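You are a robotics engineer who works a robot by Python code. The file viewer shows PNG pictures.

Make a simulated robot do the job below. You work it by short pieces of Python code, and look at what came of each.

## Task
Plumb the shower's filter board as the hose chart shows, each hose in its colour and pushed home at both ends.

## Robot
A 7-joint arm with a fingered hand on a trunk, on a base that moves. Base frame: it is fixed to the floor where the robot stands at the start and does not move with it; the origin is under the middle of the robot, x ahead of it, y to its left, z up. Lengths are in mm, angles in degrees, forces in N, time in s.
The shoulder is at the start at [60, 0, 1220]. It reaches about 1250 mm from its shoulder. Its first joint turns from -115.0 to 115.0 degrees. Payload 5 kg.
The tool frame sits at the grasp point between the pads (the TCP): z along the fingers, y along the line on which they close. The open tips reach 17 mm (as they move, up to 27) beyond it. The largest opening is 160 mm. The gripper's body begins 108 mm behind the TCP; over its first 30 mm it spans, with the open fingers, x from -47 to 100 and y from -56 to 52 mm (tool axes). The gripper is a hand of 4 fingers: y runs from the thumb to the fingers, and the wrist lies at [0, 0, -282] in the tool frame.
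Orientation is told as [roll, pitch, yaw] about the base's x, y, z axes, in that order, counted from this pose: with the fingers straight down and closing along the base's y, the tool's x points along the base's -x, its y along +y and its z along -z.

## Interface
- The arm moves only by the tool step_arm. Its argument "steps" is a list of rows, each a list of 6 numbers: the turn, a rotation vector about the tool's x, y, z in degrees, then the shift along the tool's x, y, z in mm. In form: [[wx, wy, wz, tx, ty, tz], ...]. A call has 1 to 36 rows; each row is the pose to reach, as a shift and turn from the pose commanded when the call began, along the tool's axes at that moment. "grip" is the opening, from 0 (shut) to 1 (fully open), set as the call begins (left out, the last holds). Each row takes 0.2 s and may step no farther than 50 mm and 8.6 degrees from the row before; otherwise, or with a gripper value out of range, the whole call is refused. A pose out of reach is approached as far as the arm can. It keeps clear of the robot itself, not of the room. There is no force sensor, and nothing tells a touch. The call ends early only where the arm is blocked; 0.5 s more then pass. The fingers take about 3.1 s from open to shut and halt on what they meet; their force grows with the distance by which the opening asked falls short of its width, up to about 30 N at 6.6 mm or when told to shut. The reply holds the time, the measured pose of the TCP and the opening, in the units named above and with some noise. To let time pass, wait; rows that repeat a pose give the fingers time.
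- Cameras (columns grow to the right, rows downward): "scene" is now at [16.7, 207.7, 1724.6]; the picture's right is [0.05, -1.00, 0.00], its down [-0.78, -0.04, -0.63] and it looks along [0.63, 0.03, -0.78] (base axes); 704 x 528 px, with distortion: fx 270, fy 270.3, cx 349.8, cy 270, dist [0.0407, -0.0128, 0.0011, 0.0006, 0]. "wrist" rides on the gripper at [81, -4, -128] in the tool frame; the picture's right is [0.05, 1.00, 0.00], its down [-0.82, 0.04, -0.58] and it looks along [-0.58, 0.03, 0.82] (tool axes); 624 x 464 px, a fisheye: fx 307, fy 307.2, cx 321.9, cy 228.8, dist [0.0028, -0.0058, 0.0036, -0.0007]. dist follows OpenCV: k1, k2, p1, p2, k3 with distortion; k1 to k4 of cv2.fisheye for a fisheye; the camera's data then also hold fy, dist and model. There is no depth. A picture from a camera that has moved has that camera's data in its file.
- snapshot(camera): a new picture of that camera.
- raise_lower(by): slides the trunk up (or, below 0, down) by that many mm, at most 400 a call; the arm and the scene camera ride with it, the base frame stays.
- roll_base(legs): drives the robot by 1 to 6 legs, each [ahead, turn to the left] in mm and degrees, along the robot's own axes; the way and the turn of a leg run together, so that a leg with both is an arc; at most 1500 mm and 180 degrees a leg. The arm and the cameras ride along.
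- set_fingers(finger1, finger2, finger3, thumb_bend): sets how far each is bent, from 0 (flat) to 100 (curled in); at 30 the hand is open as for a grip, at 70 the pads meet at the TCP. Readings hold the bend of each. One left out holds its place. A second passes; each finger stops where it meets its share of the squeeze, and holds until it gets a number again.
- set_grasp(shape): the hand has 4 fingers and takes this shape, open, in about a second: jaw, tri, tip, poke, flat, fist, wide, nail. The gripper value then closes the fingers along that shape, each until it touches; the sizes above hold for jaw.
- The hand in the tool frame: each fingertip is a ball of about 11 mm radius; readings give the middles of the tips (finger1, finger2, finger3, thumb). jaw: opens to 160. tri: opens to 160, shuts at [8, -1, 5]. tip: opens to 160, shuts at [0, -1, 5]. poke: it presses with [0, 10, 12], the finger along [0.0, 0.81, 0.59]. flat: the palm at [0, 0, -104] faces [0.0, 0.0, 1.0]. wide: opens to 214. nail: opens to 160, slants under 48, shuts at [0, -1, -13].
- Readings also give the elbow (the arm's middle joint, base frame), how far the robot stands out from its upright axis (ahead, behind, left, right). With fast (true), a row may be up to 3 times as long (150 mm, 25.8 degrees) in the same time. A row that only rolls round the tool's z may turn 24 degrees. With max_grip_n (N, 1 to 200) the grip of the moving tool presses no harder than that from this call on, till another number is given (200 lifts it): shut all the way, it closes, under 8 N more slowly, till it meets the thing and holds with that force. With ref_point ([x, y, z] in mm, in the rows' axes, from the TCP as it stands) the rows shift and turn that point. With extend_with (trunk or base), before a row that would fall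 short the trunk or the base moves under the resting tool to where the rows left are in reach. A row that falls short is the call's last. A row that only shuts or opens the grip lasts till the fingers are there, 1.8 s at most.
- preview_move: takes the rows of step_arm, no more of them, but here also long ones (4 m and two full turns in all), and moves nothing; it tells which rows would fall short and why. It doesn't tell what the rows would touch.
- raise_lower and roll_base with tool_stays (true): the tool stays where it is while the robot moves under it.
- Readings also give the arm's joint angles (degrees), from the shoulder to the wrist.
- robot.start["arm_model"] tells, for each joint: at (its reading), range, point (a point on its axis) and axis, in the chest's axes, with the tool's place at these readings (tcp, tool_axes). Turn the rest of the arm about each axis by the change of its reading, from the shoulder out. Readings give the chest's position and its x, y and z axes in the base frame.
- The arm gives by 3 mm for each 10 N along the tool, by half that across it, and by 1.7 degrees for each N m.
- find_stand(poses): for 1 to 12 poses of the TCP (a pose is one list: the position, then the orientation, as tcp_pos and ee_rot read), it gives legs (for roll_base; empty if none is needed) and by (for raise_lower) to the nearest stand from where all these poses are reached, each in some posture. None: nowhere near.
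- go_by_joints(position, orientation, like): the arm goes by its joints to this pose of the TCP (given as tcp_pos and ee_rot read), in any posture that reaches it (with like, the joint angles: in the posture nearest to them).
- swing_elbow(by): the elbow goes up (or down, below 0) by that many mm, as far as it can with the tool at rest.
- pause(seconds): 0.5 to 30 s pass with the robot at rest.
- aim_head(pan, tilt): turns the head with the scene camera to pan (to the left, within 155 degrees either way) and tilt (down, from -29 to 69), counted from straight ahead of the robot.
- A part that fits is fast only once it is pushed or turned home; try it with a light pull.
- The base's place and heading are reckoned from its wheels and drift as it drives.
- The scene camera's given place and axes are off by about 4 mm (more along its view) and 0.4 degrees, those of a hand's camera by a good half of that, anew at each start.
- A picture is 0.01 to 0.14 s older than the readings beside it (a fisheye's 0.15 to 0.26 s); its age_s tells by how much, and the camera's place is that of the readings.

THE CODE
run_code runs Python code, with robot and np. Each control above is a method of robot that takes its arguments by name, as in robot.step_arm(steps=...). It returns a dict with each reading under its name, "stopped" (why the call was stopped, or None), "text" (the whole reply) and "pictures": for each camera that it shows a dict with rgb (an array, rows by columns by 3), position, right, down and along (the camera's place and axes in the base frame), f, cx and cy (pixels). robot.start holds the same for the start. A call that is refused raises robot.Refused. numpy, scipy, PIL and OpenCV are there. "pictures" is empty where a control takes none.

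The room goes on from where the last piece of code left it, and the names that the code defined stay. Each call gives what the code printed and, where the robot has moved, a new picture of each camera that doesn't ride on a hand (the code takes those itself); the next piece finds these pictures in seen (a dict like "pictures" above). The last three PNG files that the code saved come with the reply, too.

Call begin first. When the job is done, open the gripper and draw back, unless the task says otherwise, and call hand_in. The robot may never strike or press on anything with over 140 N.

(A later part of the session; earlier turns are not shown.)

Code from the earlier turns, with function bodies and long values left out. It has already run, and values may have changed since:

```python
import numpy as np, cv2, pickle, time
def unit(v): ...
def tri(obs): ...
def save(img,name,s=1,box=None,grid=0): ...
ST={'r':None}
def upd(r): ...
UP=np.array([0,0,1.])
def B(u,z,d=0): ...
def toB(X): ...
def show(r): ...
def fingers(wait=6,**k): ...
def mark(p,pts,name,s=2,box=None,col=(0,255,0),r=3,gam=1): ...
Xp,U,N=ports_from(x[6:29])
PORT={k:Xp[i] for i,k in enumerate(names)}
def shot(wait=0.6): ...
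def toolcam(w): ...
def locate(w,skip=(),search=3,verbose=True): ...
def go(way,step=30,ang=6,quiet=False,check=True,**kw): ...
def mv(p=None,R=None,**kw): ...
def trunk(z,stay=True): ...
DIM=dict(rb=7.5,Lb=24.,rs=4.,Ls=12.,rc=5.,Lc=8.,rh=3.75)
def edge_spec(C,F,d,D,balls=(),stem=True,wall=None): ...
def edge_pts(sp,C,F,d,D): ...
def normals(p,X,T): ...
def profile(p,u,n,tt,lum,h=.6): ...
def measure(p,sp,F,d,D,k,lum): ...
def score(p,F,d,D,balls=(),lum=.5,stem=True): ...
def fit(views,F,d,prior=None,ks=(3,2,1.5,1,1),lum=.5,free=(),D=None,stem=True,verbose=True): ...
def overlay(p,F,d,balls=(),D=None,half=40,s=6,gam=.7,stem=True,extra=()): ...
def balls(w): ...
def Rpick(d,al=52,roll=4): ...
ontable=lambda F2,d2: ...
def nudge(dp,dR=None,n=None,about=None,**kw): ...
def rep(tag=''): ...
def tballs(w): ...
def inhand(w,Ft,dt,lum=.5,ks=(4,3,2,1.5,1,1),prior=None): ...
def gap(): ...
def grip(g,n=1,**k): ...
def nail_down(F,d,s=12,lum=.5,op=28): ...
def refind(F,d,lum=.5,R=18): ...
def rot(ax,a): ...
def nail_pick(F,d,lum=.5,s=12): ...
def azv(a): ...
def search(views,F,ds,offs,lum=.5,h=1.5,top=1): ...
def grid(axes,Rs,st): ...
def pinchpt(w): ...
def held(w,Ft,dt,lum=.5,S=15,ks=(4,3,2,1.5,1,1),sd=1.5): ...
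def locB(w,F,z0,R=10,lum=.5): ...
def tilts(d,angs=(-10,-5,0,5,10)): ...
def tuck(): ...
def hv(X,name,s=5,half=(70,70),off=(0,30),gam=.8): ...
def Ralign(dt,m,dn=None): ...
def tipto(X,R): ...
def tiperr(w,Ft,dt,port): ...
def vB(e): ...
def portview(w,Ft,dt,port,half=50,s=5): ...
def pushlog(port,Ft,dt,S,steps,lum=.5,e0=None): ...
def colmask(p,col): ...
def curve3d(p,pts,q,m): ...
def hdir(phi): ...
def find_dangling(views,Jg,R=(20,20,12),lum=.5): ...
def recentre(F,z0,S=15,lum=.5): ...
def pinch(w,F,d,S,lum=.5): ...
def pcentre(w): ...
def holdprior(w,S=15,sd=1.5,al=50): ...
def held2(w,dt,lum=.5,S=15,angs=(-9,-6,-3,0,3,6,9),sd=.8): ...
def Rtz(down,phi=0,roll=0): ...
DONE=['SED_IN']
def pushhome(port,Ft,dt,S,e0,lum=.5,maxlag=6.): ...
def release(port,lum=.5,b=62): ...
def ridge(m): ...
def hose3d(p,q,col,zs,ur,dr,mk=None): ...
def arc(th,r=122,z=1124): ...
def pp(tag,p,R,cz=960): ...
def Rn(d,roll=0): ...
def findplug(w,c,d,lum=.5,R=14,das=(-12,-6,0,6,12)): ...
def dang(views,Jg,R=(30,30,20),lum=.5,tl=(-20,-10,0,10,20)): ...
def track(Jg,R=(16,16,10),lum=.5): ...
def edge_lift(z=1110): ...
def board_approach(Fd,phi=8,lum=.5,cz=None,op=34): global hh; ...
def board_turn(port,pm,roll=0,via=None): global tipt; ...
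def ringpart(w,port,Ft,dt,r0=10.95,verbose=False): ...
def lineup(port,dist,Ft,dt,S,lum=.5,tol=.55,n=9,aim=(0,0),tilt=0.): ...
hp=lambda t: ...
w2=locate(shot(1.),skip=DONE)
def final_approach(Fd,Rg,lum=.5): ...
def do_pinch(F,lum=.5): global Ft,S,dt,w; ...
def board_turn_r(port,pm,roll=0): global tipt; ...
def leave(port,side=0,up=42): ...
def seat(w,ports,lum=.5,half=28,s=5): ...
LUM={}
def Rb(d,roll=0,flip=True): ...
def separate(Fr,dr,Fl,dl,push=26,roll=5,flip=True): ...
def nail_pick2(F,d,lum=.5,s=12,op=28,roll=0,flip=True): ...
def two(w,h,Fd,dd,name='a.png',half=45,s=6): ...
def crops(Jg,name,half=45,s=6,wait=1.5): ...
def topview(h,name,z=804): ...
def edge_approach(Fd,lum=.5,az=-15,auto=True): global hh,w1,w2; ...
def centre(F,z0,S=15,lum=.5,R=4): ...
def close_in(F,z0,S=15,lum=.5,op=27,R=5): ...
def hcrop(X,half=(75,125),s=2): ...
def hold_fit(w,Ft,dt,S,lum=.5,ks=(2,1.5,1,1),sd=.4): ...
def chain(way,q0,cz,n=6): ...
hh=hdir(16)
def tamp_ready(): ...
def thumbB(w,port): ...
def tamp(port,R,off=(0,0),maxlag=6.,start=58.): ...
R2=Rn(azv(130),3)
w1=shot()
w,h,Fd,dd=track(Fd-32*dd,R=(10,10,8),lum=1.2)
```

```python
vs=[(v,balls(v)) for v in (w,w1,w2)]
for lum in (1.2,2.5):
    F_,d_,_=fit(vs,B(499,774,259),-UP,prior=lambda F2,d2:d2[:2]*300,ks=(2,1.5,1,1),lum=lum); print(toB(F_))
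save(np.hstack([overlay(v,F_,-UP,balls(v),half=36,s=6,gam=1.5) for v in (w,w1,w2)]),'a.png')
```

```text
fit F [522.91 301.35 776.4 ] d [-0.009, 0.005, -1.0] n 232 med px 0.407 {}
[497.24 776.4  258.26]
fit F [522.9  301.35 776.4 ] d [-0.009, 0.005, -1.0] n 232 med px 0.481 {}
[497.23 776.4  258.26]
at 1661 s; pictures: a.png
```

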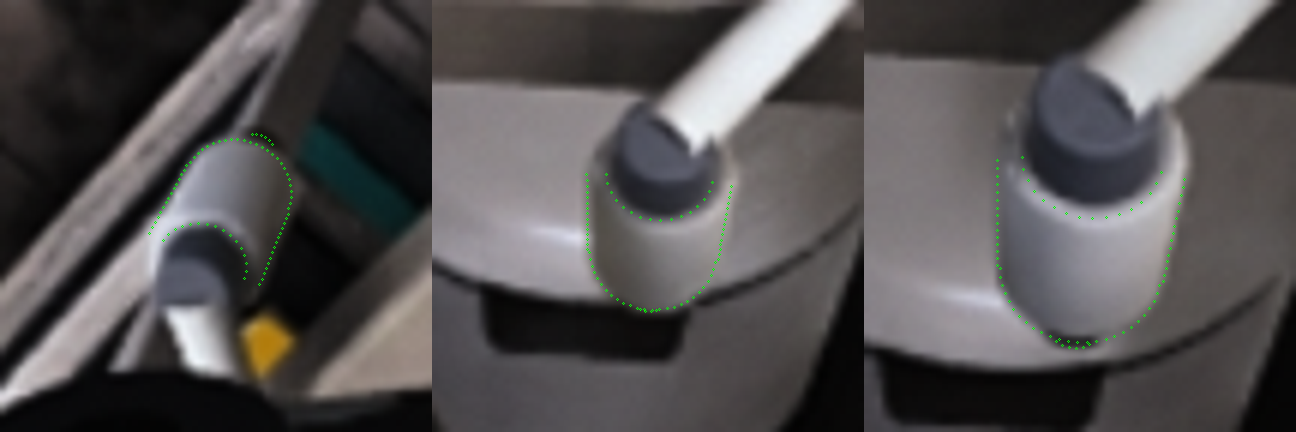

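```python
LIN=[False]
def feat(p,lum=.5):
    key='feat%g_%d'%(lum,LIN[0])
    if key not in p:
        g=p['rgb'].astype(np.float32); L=g.mean(2); m=np.sqrt(cv2.GaussianBlur(L,(0,0),2)+25)/10
        if LIN[0]:
            Ll=(L/255)**2.2; Lf=Ll/np.sqrt(cv2.GaussianBlur(Ll,(0,0),8)+.02)*130
        else: Lf=20*np.sqrt(L+10)
        p[key]=np.stack([lum*Lf,(g[...,0]-g[...,2])/m,(g[...,0]-g[...,1])/m])
    return p[key]
F=B(498.3,775,258.5); wv=shot(); nudge(F+UP*15-pinchpt(wv)-hh*8,n=4); grip(27/160,2); w3=shot(1.5)
print(DIM); ims=[]
for lin in (False,True):
    LIN[0]=lin
    F_,d_,D_=fit([(w3,balls(w3))],F,-UP,prior=lambda F2,d2:np.r_[d2[:2]*3000,(F2[2]-775)/.1],ks=(3,2,1,1),lum=1.2,free=('rb','rc')); print(toB(F_))
    ims.append(overlay(w3,F_,d_,balls(w3),D=D_,half=30,s=9,gam=1))
save(np.hstack(ims),'a.png')
```

```text
{'rb': 7.85, 'Lb': 23.2, 'rs': 3.5, 'Ls': 14.0, 'rc': 5.8, 'rc2': 4.8, 'Lc': 8.7, 'rh': 3.75, 'ch': 0.8, 'bev': 0.25}
fit F [521.9  300.35 775.  ] d [-0.0, -0.0, -1.0] n 56 med px 0.185 {'rb': np.float64(7.99), 'rc': np.float64(3.85)}
[496.31 775.   259.34]
fit F [522.5  300.38 775.  ] d [-0.0, -0.0, -1.0] n 56 med px 0.145 {'rb': np.float64(8.22), 'rc': np.float64(3.91)}
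[496.91 775.   259.26]
at 1665 s; pictures: scene, a.png
```

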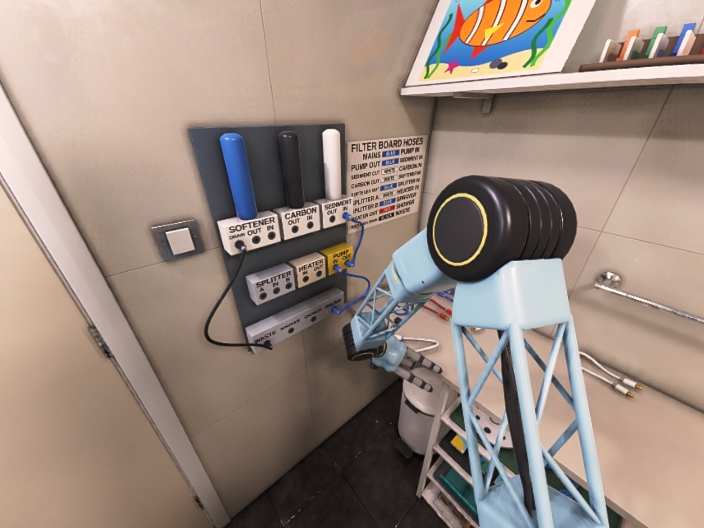

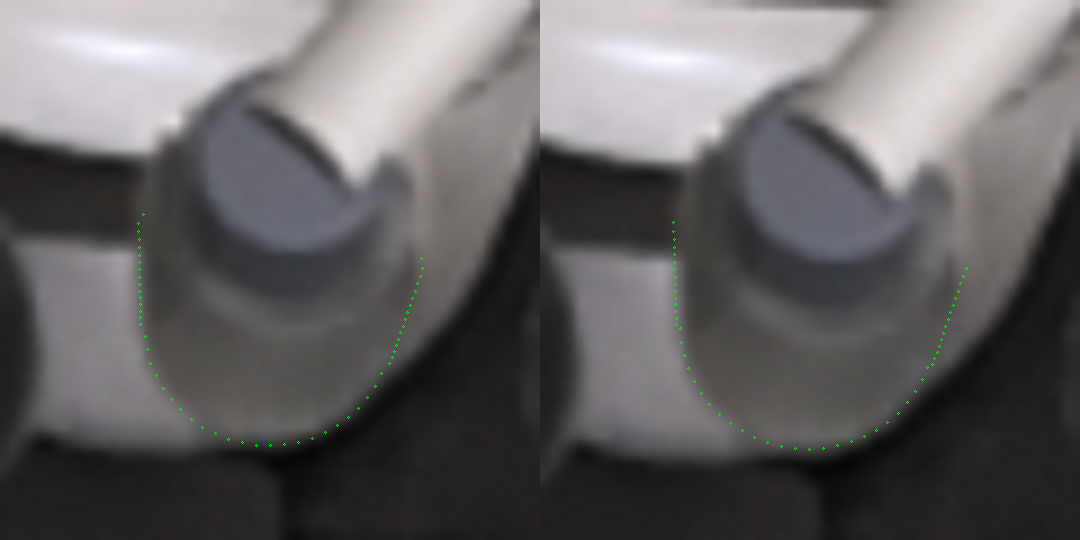

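```python
src=open('lib6.py').read()
src2=src[src.index('def edge_spec'):src.index('def edge_pts')].replace("if SWIVEL[0] and i==2 and f==0: continue","""if SWIVEL[0] and i==2 and f==0:
                    if RIM[0] and np.cos(th)>.45: sp.append((i,f,1,th))
                    continue""")
RIM=[True]; exec(src2)
LIN[0]=False; ims=[]
F_,d_,D_=fit([(w3,balls(w3))],B(496.5,775,259.3),-UP,prior=lambda F2,d2:np.r_[d2[:2]*3000,(F2[2]-775)/.1],ks=(1.5,1,1),lum=1.2); print(toB(F_))
ims.append(overlay(w3,F_,d_,balls(w3),half=30,s=9,gam=1))
vs=[(v,balls(v)) for v in (w1,w2,w3)]
F_,d_,D_=fit(vs,B(497,775,259),-UP,prior=lambda F2,d2:d2[:2]*3000,ks=(2,1.5,1,1),lum=1.2); print(toB(F_))
ims.append(overlay(w2,F_,d_,balls(w2),half=30,s=9,gam=1))
save(np.hstack(ims),'a.png')
```

```text
fit F [522.15 300.43 775.03] d [-0.0, 0.0, -1.0] n 84 med px 0.365 {}
[496.55 775.03 259.24]
fit F [520.33 301.13 782.07] d [0.0, 0.0, -1.0] n 262 med px 0.462 {}
[494.69 782.07 258.69]
at 1665 s; pictures: a.png
```

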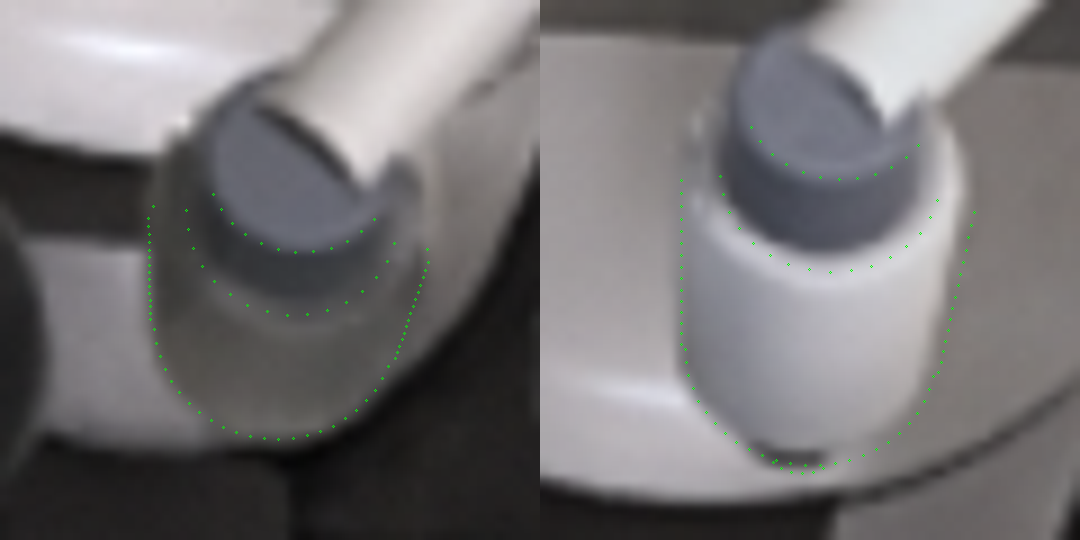

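```python
DIM['rc']=4.95
vs=[(v,balls(v)) for v in (w,w1,w2,w3)]
F_,d_,D_=fit(vs,B(498,774,259),-UP,prior=lambda F2,d2:d2[:2]*3000,ks=(2,1.5,1,1),lum=1.2); print(toB(F_))
F3,d3,_=fit([(w3,balls(w3))],F_,-UP,prior=lambda F2,d2:np.r_[(F2[2]-F_[2])/.1],ks=(1.5,1,1),lum=1.2); print(toB(F3))
save(np.hstack([overlay(w,F_,d_,balls(w),half=28,s=6,gam=1),overlay(w1,F_,d_,balls(w1),half=28,s=6,gam=1),overlay(w2,F_,d_,balls(w2),half=28,s=6,gam=1),overlay(w3,F3,d3,balls(w3),half=28,s=6,gam=1)]),'a.png')
```

```text
fit F [522.97 301.2  775.11] d [-0.0, 0.0, -1.0] n 350 med px 0.367 {}
[497.31 775.11 258.4 ]
fit F [521.66 300.41 775.12] d [-0.017, -0.001, -1.0] n 84 med px 0.178 {}
[496.07 775.12 259.29]
at 1665 s; pictures: a.png
```

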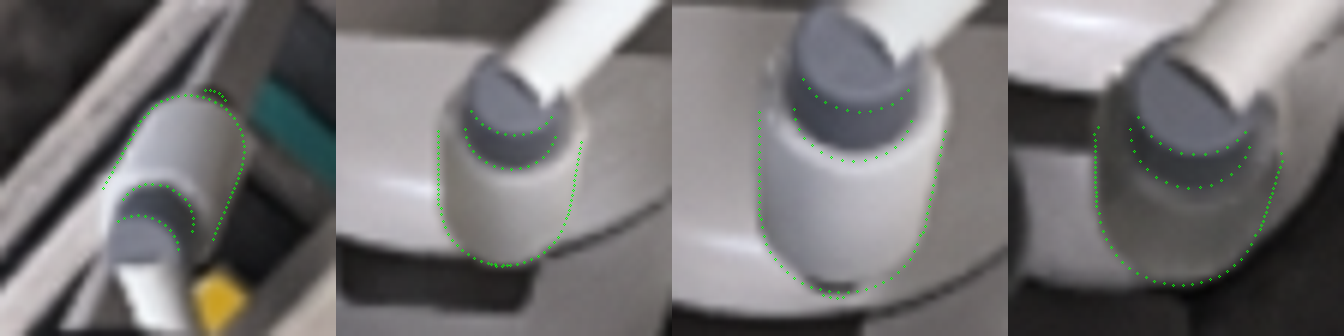

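```python
F=F3; w=shot(); nudge(F+UP*15-pinchpt(w)-hh*.7,n=3)
w,F,d=centre(F,775.,lum=1.2,R=3); S=float(pinchpt(w)[2]-775); print('S',S)
im0=overlay(w,F,d,balls(w),half=40,s=6,gam=.8)
w,Ft,dt=pinch(w,F,d,S,lum=1.2)
im1=overlay(toolcam(w),Ft,dt,tballs(w),half=40,s=6,gam=.8)
nudge(-U*8,n=2)
edge_lift(z=1080)
w=shot(1.5); Ft,dt=held2(w,dt,lum=1.2,S=S,angs=(-4,-2,0,2,4))
save(np.hstack([im0,im1,overlay(toolcam(w),Ft,dt,tballs(w),half=40,s=6,gam=.8)]),'c.png')
```

```text
fit F [521.93 300.24 777.66] d [-0.007, 0.002, -1.0] n 84 med px 0.092 {}
  err [-0.12 -0.24  4.09]
fit F [521.45 301.11 778.21] d [-0.008, 0.004, -1.0] n 84 med px 0.131 {}
  err [-0.14 -0.2   0.24]
S 17.965803509959073
tip 13.8 [27.0, 68.0, 26.0, 67.0] [[30.1, 93.6, 4.1], [0.1, 15.4, 4.9], [-29.8, 96.1, 4.7], [-0.3, -16.6, 3.1]]
   scores [np.float32(4.9), np.float32(4.91), np.float32(5.22), np.float32(4.84)]
fit F [-12.41   0.64  16.78] d [-0.724, 0.002, 0.689] n 42 med px 0.119 {}
   alpha 46.4 yaw 0.1 s -17.7 off [ 0.49 -0.13  0.51] gap 32.1 tip [-22.55   0.67  26.43]
fingers 132.2 [0.0, 68.0, 100.0, 67.0] [[30.1, 126.2, -16.2], [0.1, 15.4, 4.9], [-30.1, -25.0, -52.1], [-0.3, -16.6, 3.1]]
t 1693.1 pos [ 550.8  319.5 1078.8] rot [ -0.7 -45.4  -2.5] open 132.0 q [ -8.9   9.3  10.1 107.8 -54.4  56.6   5.8] elbow [ 168.6  -55.9 1444.6] chestz 960.3 stop None
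fingers 132.0 [0.0, 68.0, 100.0, 67.0] [[30.1, 126.2, -16.2], [0.1, 15.4, 4.9], [-30.1, -25.0, -52.1], [-0.3, -16.6, 3.1]]
   scores [np.float32(4.84), np.float32(4.2), np.float32(4.82), np.float32(4.69)]
fit F [-12.03   0.13  17.43] d [-0.643, -0.013, 0.766] n 48 med px 0.143 {}
   alpha 40.0 yaw -0.7 s -17.9 off [-0.42 -0.38 -0.36] gap 32.1 tip [-21.03  -0.05  28.15]
at 1695 s; pictures: scene, c.png
```

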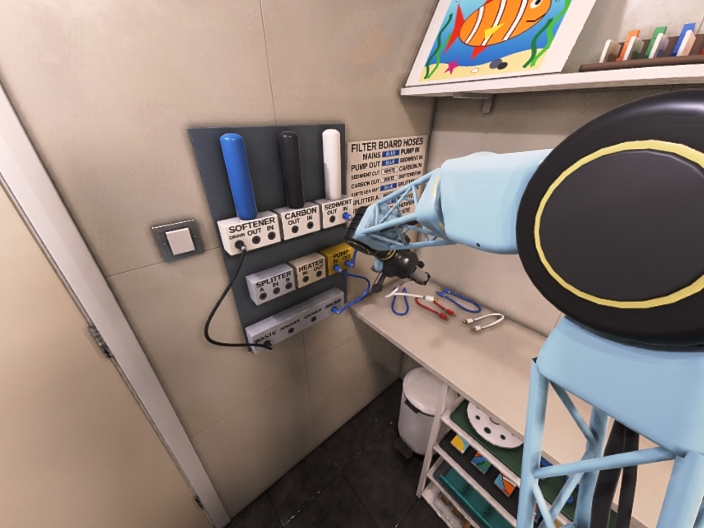

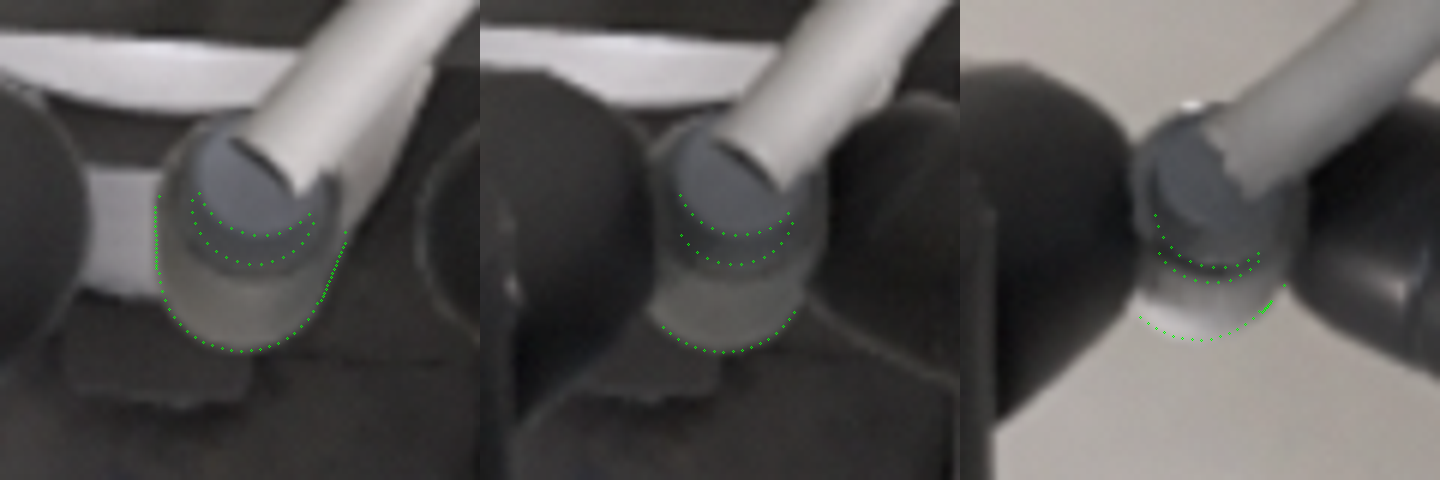

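```python
S=16.5; dt=unit([-.735,-.01,.678]); Ft=pcentre(w)+S*dt
port='SPL_A'; Ri=Ralign(dt,UP); tipt=Ft+14*dt
go([(B(490,1100,210),Rtz(45,-40)),(B(420,1100,160),Ri)],step=15,ang=4,quiet=True)
trunk(880)
def looks(Xc): 
    w=shot(1.5); return np.vstack([hcrop(Xc,(78,70),3),cv2.resize(w['rgb'],(468,348))])
ims=[]; Xc=B(170,1020,80)
go([(B(u_,1100,d_),Ri) for u_,d_ in [(260,145),(90,135),(70,80),(160,66)]],step=18,quiet=True); ims.append(looks(Xc))
save(np.hstack(ims),'a.png',1.3)
```

```text
t 1703.8 pos [ 451.5  406.1 1099.3] rot [ -0.6 -43.2  86.2] open 131.9 q [  -3.7    0.5   -0.9  104.3   36.1   44.7 -147.2] elbow [ 130.8 -128.2 1380.1] chestz 883.0 stop None
at 1712 s; pictures: scene, a.png
```

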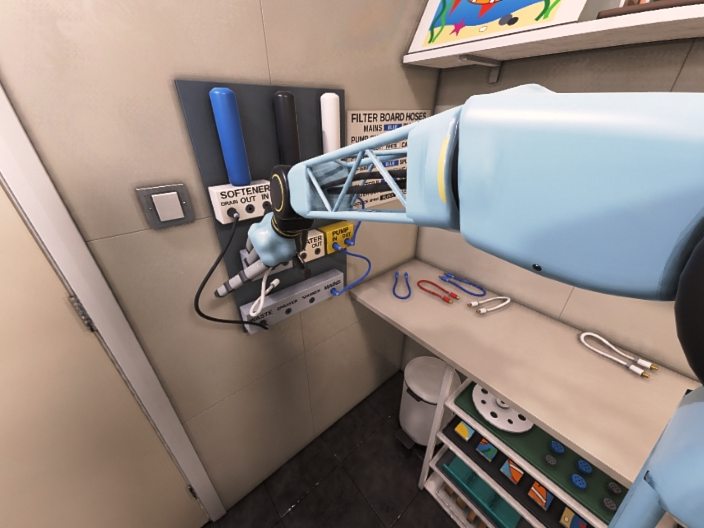

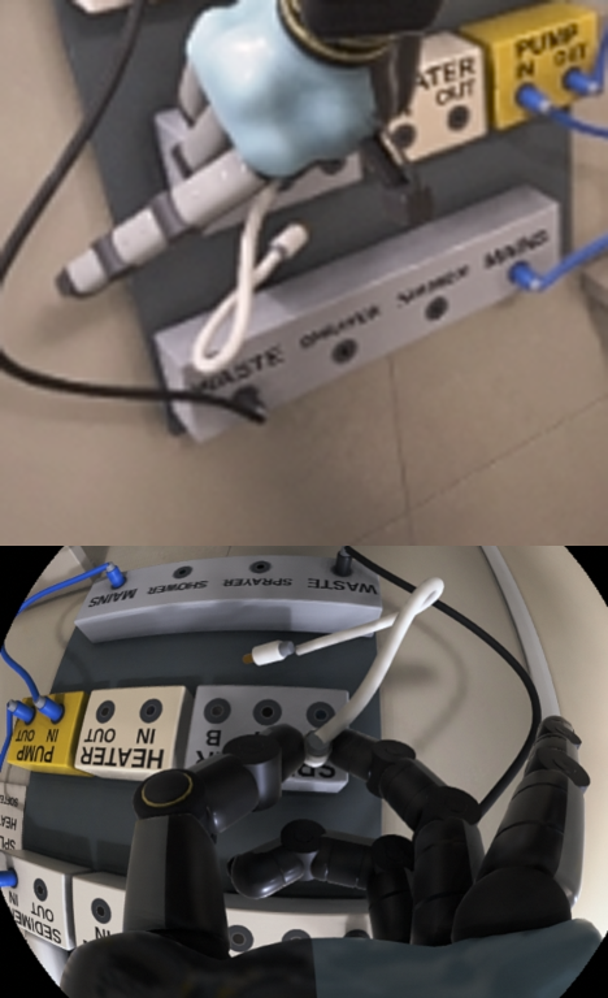

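```python
ims=[]; fits=[]
mv(tipto(B(165,1125,40),Ri),Ri,step=12,quiet=True); w=shot(1.)
f_=held2(w,dt,lum=1.2,S=S,angs=(-4,-2,0,2,4)); fits.append(f_); ims.append(overlay(toolcam(w),*f_,tballs(w),half=36,s=7,gam=.7))
mv(tipto(PORT[port]-N*22,Ri),Ri,step=12,quiet=True); w=shot(1.)
f_=held2(w,dt,lum=1.2,S=S,angs=(-4,-2,0,2,4)); fits.append(f_); ims.append(overlay(toolcam(w),*f_,tballs(w),half=36,s=7,gam=.7))
save(np.hstack(ims),'a.png'); save(w['rgb'],'b.png',1.2)
```

```text
scores [np.float32(8.06), np.float32(8.08), np.float32(7.44), np.float32(8.22)]
fit F [-10.25   0.03  16.56] d [-0.622, -0.052, 0.782] n 52 med px 0.208 {}
   alpha 38.5 yaw -3.0 s -16.6 off [ 0.05 -0.22  0.03] gap 31.3 tip [-18.95  -0.7   27.5 ]
   scores [np.float32(7.9), np.float32(7.9), np.float32(7.42), np.float32(7.91)]
fit F [-10.2   -0.04  16.57] d [-0.629, -0.036, 0.777] n 41 med px 0.202 {}
   alpha 39.0 yaw -2.1 s -16.6 off [ 0.2  -0.54  0.14] gap 31.3 tip [-19.01  -0.54  27.44]
at 1722 s; pictures: scene, a.png, b.png
```

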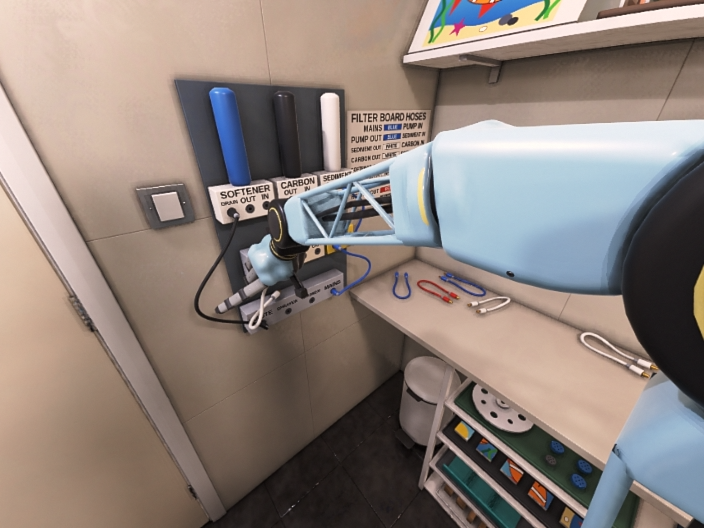

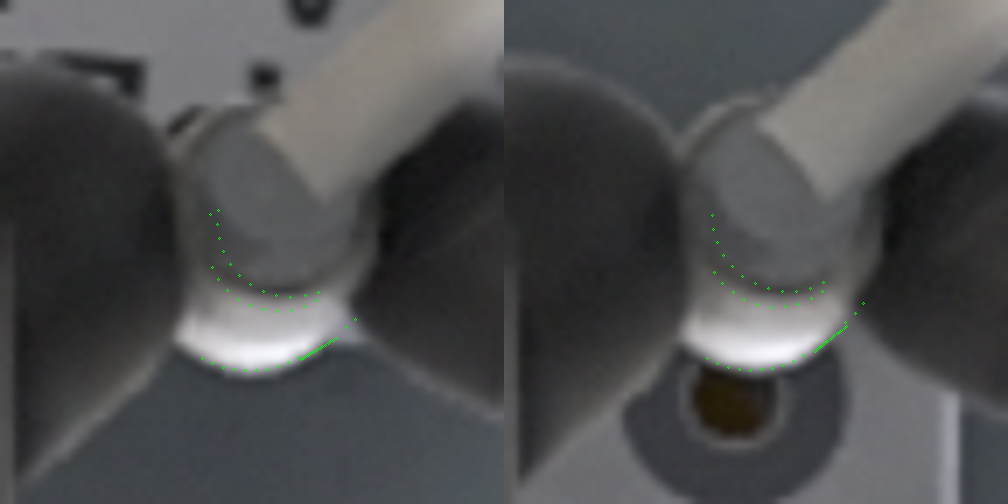

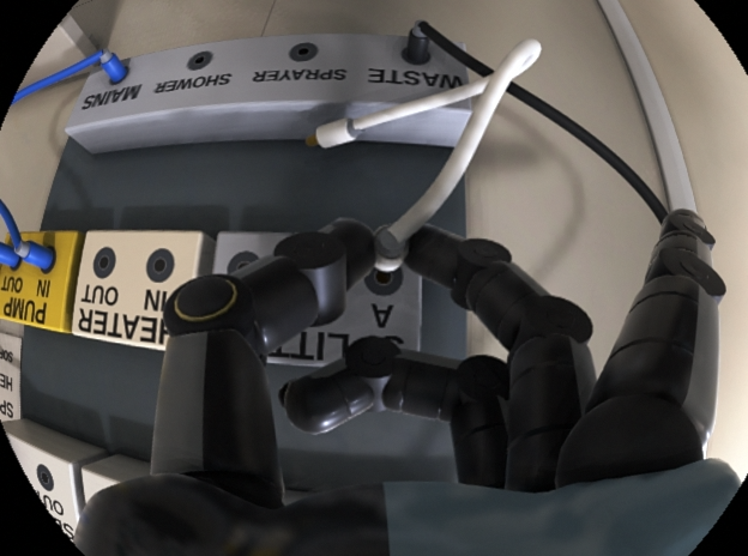

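```python
src3=src2.replace("if (junction and side) or","if SWIVEL[0] and i==2 and f==1 and not JUNC[0]: continue\n                if (junction and side) or")
JUNC=[False]; exec(src3); DIM['rc']=5.8
ims=[]
for lin in (False,True):
    LIN[0]=lin
    d0=unit([-.715,-.02,.699]); f_=held(w,pcentre(w)+S*d0,d0,lum=1.2,S=S,ks=(2,1.5,1,1),sd=.8)
    ims.append(overlay(toolcam(w),*f_,tballs(w),half=36,s=7,gam=.7))
LIN[0]=False
save(np.hstack(ims),'a.png')
```

```text
fit F [-10.27  -0.11  16.72] d [-0.619, 0.002, 0.785] n 34 med px 0.173 {}
   alpha 38.3 yaw 0.1 s -16.7 off [ 0.06 -1.24  0.05] gap 31.3 tip [-18.94  -0.08  27.71]
fit F [-9.96 -0.11 17.01] d [-0.601, -0.006, 0.799] n 40 med px 0.112 {}
   alpha 36.9 yaw -0.3 s -16.7 off [ 0.09 -1.11  0.06] gap 31.3 tip [-18.37  -0.19  28.2 ]
at 1722 s; pictures: a.png
```

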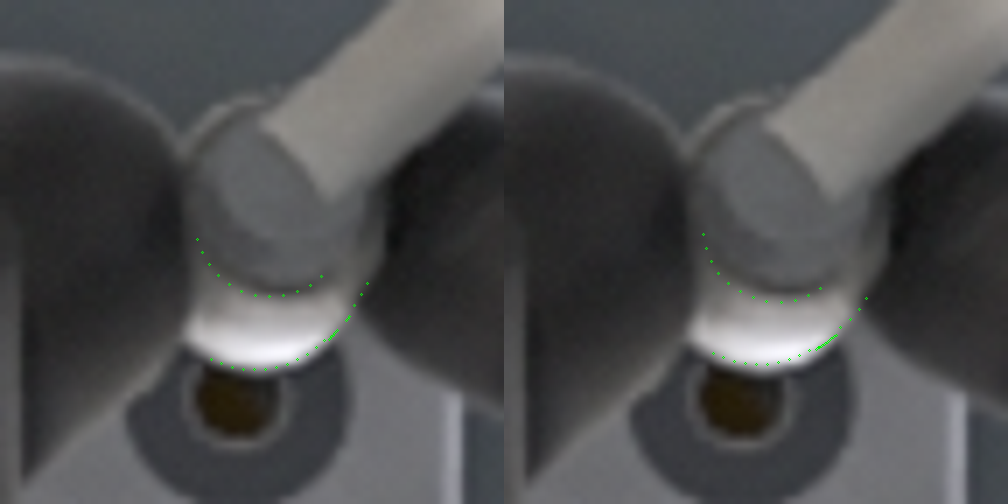

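```python
tc=toolcam(w); ims=[]
for al,ox in ((45.6,0),(45.6,1.5)):
    d0=unit([-np.sin(np.radians(al)),-.02,np.cos(np.radians(al))]); F0=pcentre(w)+S*d0+ox*np.array([.7,0,.7])
    JUNC[0]=True; sp=edge_spec(tc['position'],F0,d0,DIM,tballs(w)); X=edge_pts(sp,tc['position'],F0,d0,DIM)[0]
    ims.append(mark(tc,list(X),None,8,(290,175,360,245),r=1,gam=.6))
JUNC[0]=False
save(np.hstack(ims),'a.png'); print(w['tips'])
col=w['rgb'][185:235,322:327].mean((1,2)); print([(i+185,int(v)) for i,v in enumerate(col)])
```

```text
[[ 30.1 126.2 -16.2]
 [  0.1  15.4   4.9]
 [-30.1 -25.  -52.1]
 [ -0.1 -15.8   2. ]]
[(185, 46), (186, 52), (187, 59), (188, 66), (189, 71), (190, 84), (191, 93), (192, 91), (193, 76), (194, 66), (195, 61), (196, 62), (197, 63), (198, 65), (199, 64), (200, 65), (201, 65), (202, 64), (203, 62), (204, 63), (205, 63), (206, 63), (207, 63), (208, 54), (209, 52), (210, 52), (211, 54), (212, 58), (213, 53), (214, 46), (215, 42), (216, 76), (217, 109), (218, 131), (219, 139), (220, 154), (221, 172), (222, 195), (223, 228), (224, 242), (225, 212), (226, 116), (227, 48), (228, 23), (229, 22), (230, 22), (231, 24), (232, 26), (233, 27), (234, 29)]
at 1722 s; pictures: a.png
```

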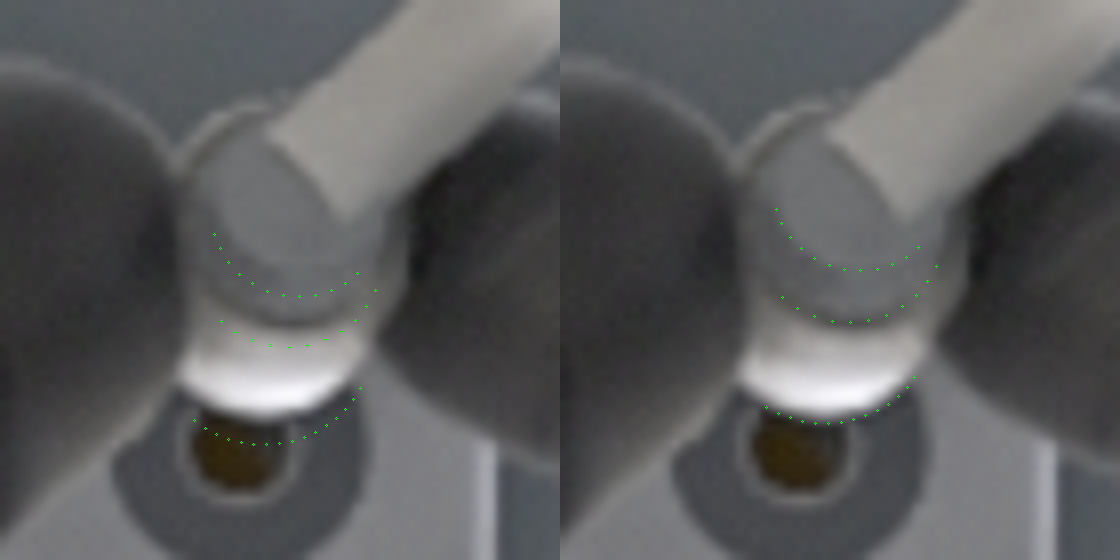

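```python
OFFS=[1.]
def holdprior(w,S=15,sd=1.5,al=50):
    c=pcentre(w)
    def f(F,d):
        s=(c-F)@d; off=F+s*d-c
        return np.r_[(s+S)/sd,off/np.array([OFFS[0],.7,OFFS[0]]),(np.degrees(np.arcsin(d[1]))+2)/5]
    return f
OFFS[0]=3.
d0=unit([-.712,-.02,.702]); F0=pcentre(w)+S*d0+2*np.array([.7,0,.7])
w=shot(); Ft,dt=held(w,F0,d0,lum=2.5,S=S,ks=(1.2,1,1),sd=.8)
save(overlay(toolcam(w),Ft,dt,tballs(w),half=36,s=7,gam=.7),'c.png')
al=np.degrees(np.arctan2(-dt[0],dt[2]))
if 43<al<49:
    Ri=Ralign(dt,UP); tipt=Ft+14*dt
    w,Ft,dt,e=lineup(port,14,Ft,dt,S,lum=2.5,tol=1.)
    w,Ft,dt,e=lineup(port,3,Ft,dt,S,lum=2.5,aim=(0,.3),tol=.6)
    save(portview(w,Ft,dt,port),'b.png'); print(Ft,dt)
```

```text
fit F [-10.18   0.12  16.58] d [-0.701, -0.028, 0.712] n 25 med px 0.131 {}
   alpha 44.5 yaw -1.6 s -16.4 off [ 1.34 -0.52  1.3 ] gap 31.3 tip [-20.    -0.27  26.56]
  tip [ 0.22 -2.82 23.89] ang [ 1.34 -2.5 ] ports 5.5 gap 31.3
  tip [ 0.51 -0.06 13.62] ang [-0.07 -0.23] ports 5.5 gap 31.3
  tip [ 0.6 -0.1 13.6] ang [-0.09 -0.29] ports 5.5 gap 31.3
  tip [0.62 0.22 2.42] ang [ 0.09 -0.28] ports 4.5 gap 31.3
  tip [-0.02 -0.02  3.13] ang [ 0.   -0.25] ports 4.5 gap 31.3
[-10.12   0.16  16.71] [-0.7  -0.03  0.72]
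at 1733 s; pictures: scene, c.png, b.png
```

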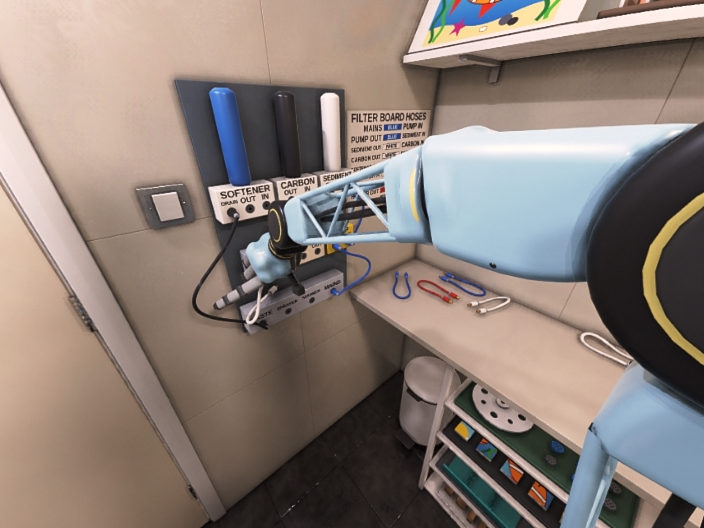

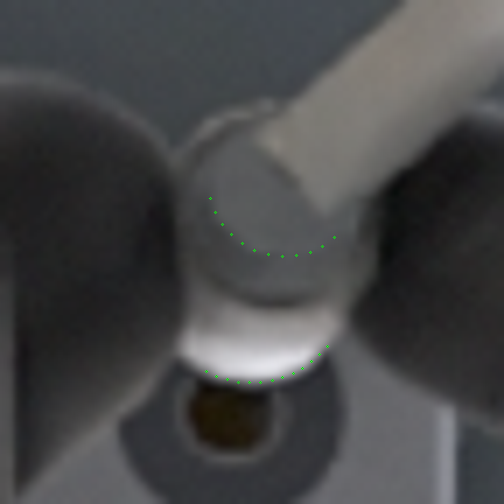

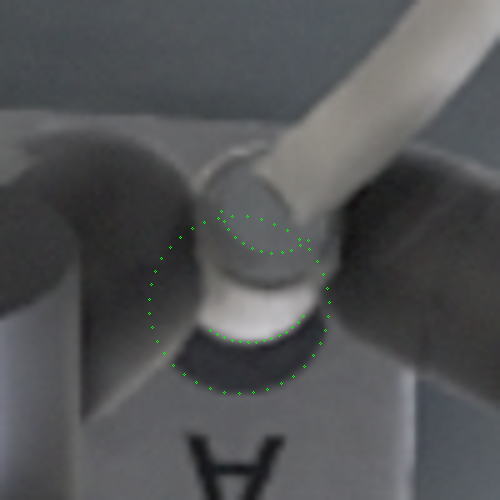

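```python
ok,w,Ft,dt,lag=pushhome(port,Ft,dt,S,e[2],lum=2.5); print(ok); save(w['rgb'],'b.png',1.2)
```

```text
cmd 3.0 lag 0.0 hand [0.49 0.51 0.15] seen [0.46 0.48 0.15] ang [ 0.05 -0.28] gap 31.3 np 5
  cmd 6.0 lag 0.0 hand [-0.1   1.21 -2.84] seen [-0.26  1.04 -2.83] ang [-0.25 -0.48] gap 31.3 np 4
  cmd 9.0 lag 1.0 hand [ 0.2   1.01 -4.84] seen [-0.36  0.99 -4.82] ang [-0.79 -0.27] gap 31.3 np 4
  cmd 12.0 lag 1.0 hand [-0.06  0.72 -7.85] seen [-0.54  0.97 -7.87] ang [-0.56  0.25] gap 31.3 np 4
  cmd 15.0 lag 2.7 hand [-0.07  1.05 -9.21] seen [-0.39  1.02 -9.21] ang [-0.22 -0.27] gap 31.3 np 4
  cmd 17.0 lag 3.9 hand [ 0.12  0.81 -9.97] seen [-0.46  0.91 -9.97] ang [-0.53 -0.04] gap 31.3 np 4
  cmd 19.0 lag 3.1 hand [  0.02   0.95 -12.75] seen [ -0.45   0.95 -12.74] ang [-0.4  -0.19] gap 31.3 np 4
  cmd 21.0 lag 3.1 hand [  0.3    0.88 -14.82] seen [ -0.38   0.8  -14.81] ang [-0.56 -0.23] gap 31.3 np 3
  cmd 23.0 lag 4.7 hand [  0.38   0.76 -15.2 ] seen [ -0.26   0.78 -15.3 ] ang [-0.27 -0.07] gap 31.8 np 3
  cmd 25.0 lag 6.6 hand [  0.4    0.69 -15.3 ] seen [ -0.29   0.7  -15.4 ] ang [-0.28 -0.15] gap 31.8 np 3
  cmd 16.2 lag -1.6 hand [  0.42   0.54 -14.66] seen [ -0.13   0.87 -14.78] ang [-0.29  0.5 ] gap 31.8 np 3
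  pull test: fast 0.64
True
at 1746 s; pictures: scene, a.png, b.png
```

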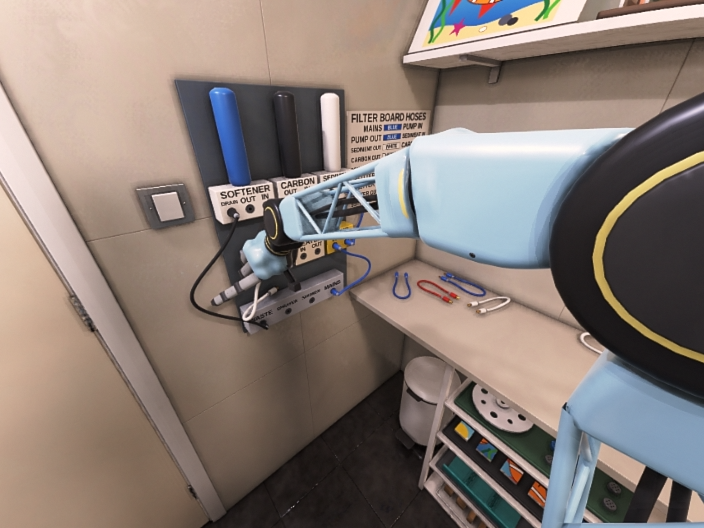

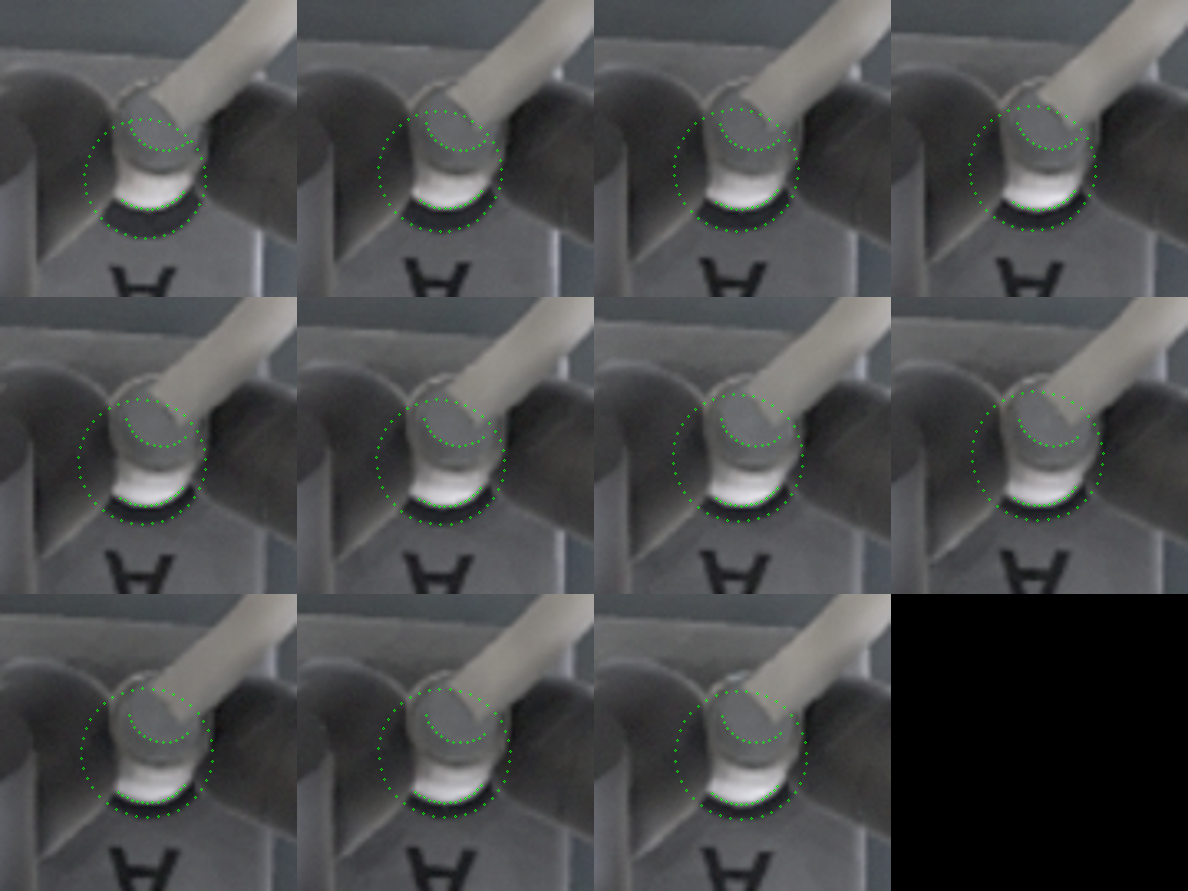

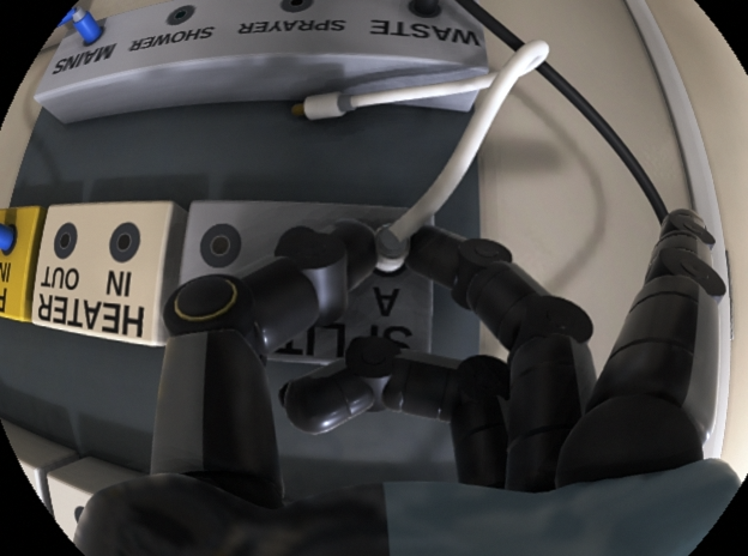

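```python
for k in ('SPL_A','HEAT_IN','SED_OUT','CARB_IN','CARB_OUT','SOFT_IN'): LUM[k]=1.5
im=release(port,lum=1.5,b=62)
nudge(UP*22-N*3,n=3); nudge(UP*8-N*45,n=4)
go([(B(215,1085,90),Rtz(45,8))],step=15)
w1=locate(shot(2),skip=DONE); save(seat(w1,['SPL_A']),'b.png',1.5)
go([(B(215,1010,120),Rtz(42,10))],step=15)
w2=locate(shot(1),skip=DONE); save(np.hstack([w1['rgb'],w2['rgb']]),'a.png',1.2,grid=50); h=hv(B(170,980,30),'c.png',6,half=(60,55),off=(0,0))
```

```text
seated front face [ 0.12  0.38 -2.22] ang [-0.7  -2.62]
t 1755.5 pos [ 255.6  492.5 1086.5] rot [ -0.3 -44.9  93.8] open 144.3 q [  -2.5   -1.5   21.7  108.3   31.1   34.7 -133.7] elbow [ 107.4 -130.2 1377.9] chestz 880.6 stop None
ports 6 corr [-0.65  0.39 -0.09 -0.05 -0.02  0.03] res 0.028
SPL_A front face [ 0.1 -0.1 -0.7] ang [ 0.  -2.3] view angle 25
t 1759.2 pos [ 251.2  460.9 1011.2] rot [  0.  -48.3  95.5] open 144.3 q [  -3.4   -2.7   18.2  120.9   53.7   27.2 -159.8] elbow [ 101.4 -140.3 1381.1] chestz 880.6 stop None
ports 3 corr [-0.4  -0.38  0.95  0.03  0.    0.01] res 0.03
at 1760 s; pictures: scene, b.png, a.png, c.png
```

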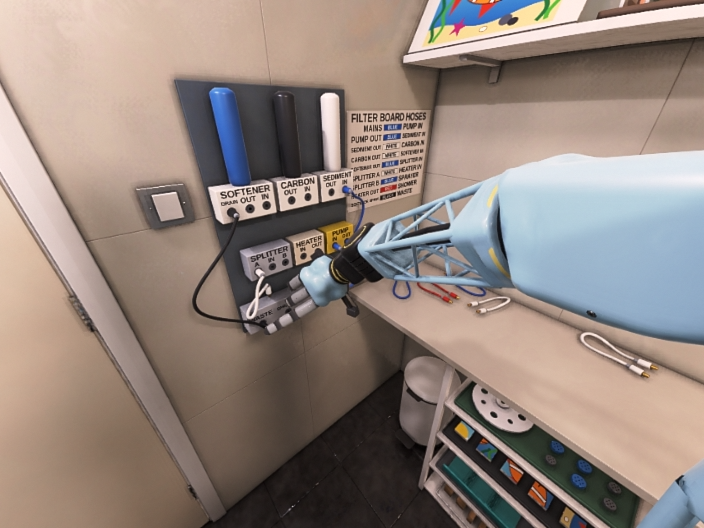

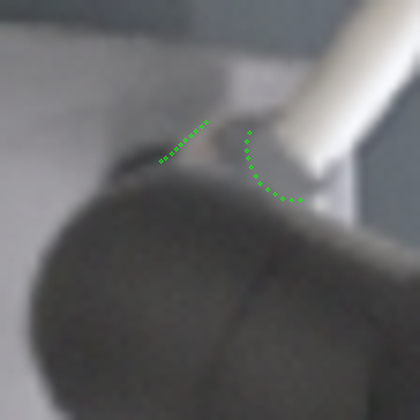

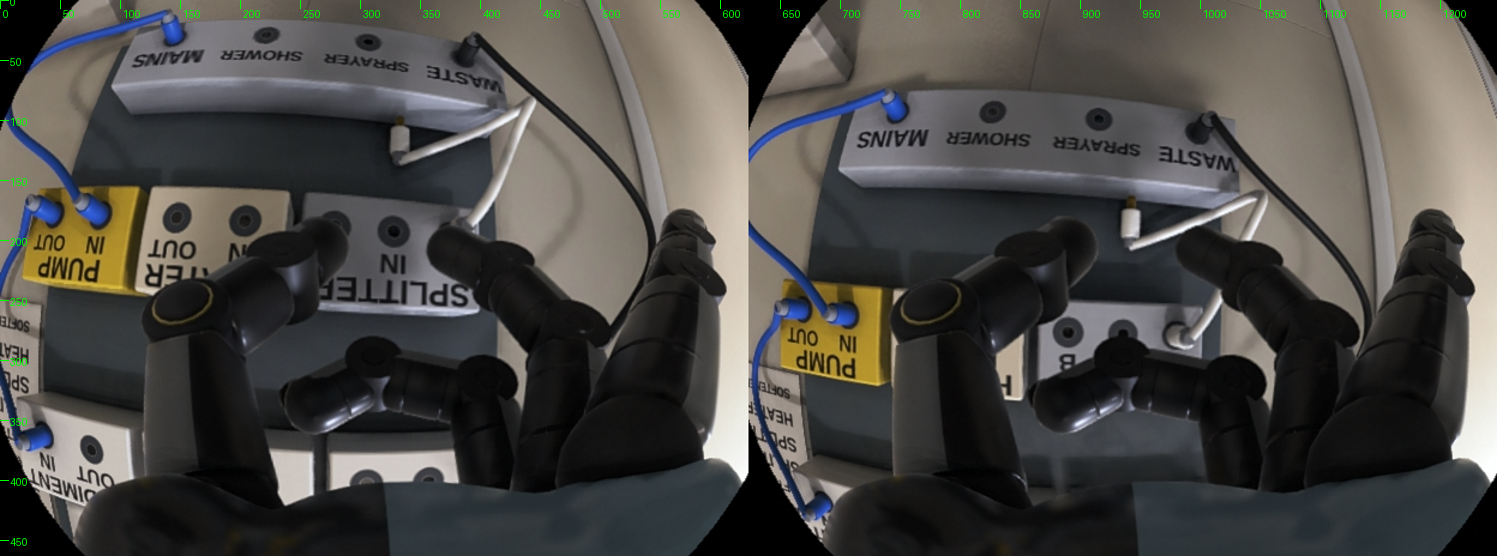

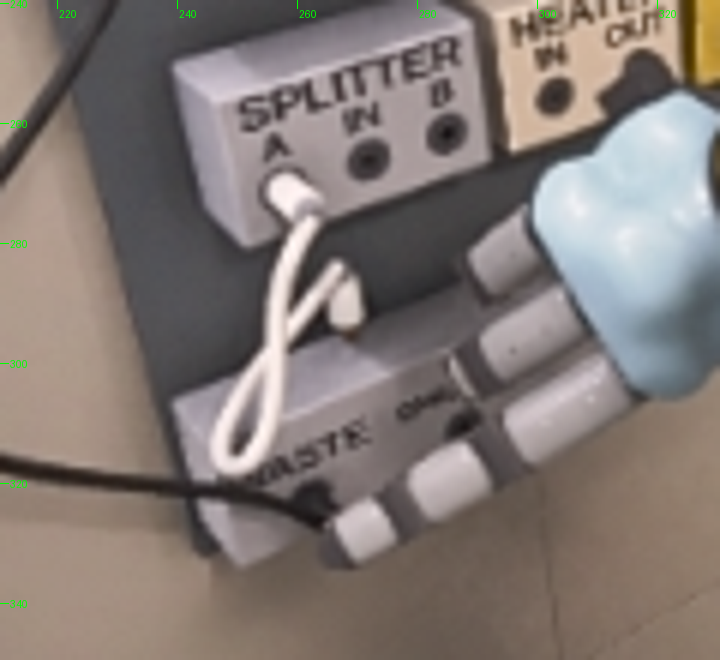

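```python
J,res=tri([(w1,(332,136)),(w2,(943-624,207)),(h,(267,283.5))]); print('joint',toB(J),res)
Bg,res=tri([(w1,(444,84)),(w2,(1052-624,162)),(h,(248,317))]); print('bulge',toB(Bg),res)
Fd,dd=dang([w1,w2],J,R=(6,8,6),lum=1.5,tl=(-10,0,10))
def whitemask(p,col):
    g=cv2.GaussianBlur(p['rgb'].astype(np.float32),(0,0),.6); L=g.mean(2); return (L>1.22*cv2.medianBlur(L.astype(np.uint8),21)+6)
hose3d(w1,h,'white',range(930,1040,12),(70,220),(-40,130),mk=whitemask)
```

```text
joint [186.51 979.31 -35.14] [1.05 1.15 0.06]
bulge [ 95.78 941.01  31.  ] [2.04 1.17 0.77]
fit F [236.99 619.9  946.05] d [-0.004, 0.043, -0.999] n 184 med px 0.253 {}
score 10.88 F [186.86 946.05 -36.5 ] joint [187.1  978.02 -35.14] d [-0.01 -0.04 -1.  ]
930 [(7.1, 97, -15), (6.9, 100, -23), (6.7, 103, -33)]
942 [(6.8, 106, 0), (6.2, 94, 28), (6.2, 91, 15)]
954 [(8.0, 151, -40), (8.0, 150, -40), (8.0, 149, -39)]
966 [(7.9, 156, -23), (6.8, 158, 40), (6.5, 163, 40)]
978 [(7.7, 172, -13), (7.2, 179, -25), (7.0, 183, -31)]
990 [(7.8, 173, 13), (5.2, 122, 42), (4.0, 141, 73)]
1002 [(5.6, 149, 85), (5.5, 143, 96), (5.5, 142, 91)]
1014 [(5.2, 131, 37), (5.2, 130, 32), (4.6, 192, 124)]
1026 [(5.9, 136, 31), (5.3, 212, 70), (5.3, 209, 87)]
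1038 [(6.5, 132, -11), (6.3, 199, 93), (6.1, 154, 19)]
at 1760 s; pictures: none, as the robot has not moved
```

```python
trunk(760)
Rp=Rtz(22,16,179)
go([(B(210,1000,140),Rtz(30,16,90)),(B(170,975,125),Rp)],step=20,ang=8)
fingers(finger2=70,thumb_bend=70,finger1=100,finger3=100,wait=10); show(ST['r'])
go([(B(112,960,85),Rp),(B(106,957,55),Rp)],step=12)
ims=[hcrop(B(150,980,30),(60,55),4)]; ws=[shot()['rgb']]
for d_ in (25,0):
    go([(B(104,957,d_),Rp)],step=5,quiet=True); ws.append(shot(1)['rgb']); ims.append(hcrop(B(150,980,30),(60,55),4))
save(np.hstack(ims),'a.png'); save(np.hstack(ws),'b.png',.8)
```

```text
t 1762.5 pos [ 251.4  461.  1012.3] rot [  0.  -48.2  95.5] open 144.3 q [   1.1   -6.8   21.1  109.3   39.6   39.5 -142.1] elbow [  73.8 -162.9 1261.9] chestz 760.8 stop None
t 1768.0 pos [208.6 460.3 974.9] rot [  2.1  68.  -76.6] open 144.3 q [  3.   -9.   21.9 126.4  94.5  35.7 -18.6] elbow [  61.2 -173.4 1257.4] chestz 758.5 stop None
fingers 45.1 [100.0, 69.0, 100.0, 71.0] [[29.4, -24.5, -53.2], [0.3, 11.8, 7.4], [-30.1, -25.0, -52.1], [-0.2, -4.7, -4.4]]
t 1777.6 pos [146.9 536.3 956.7] rot [  2.5  67.9 -76.1] open 45.1 q [ -2.5  -1.5  29.2 121.9 106.1  23.8 -27.4] elbow [ 102.3 -130.1 1260.8] chestz 758.5 stop None
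at 1784 s; pictures: scene, a.png, b.png
```

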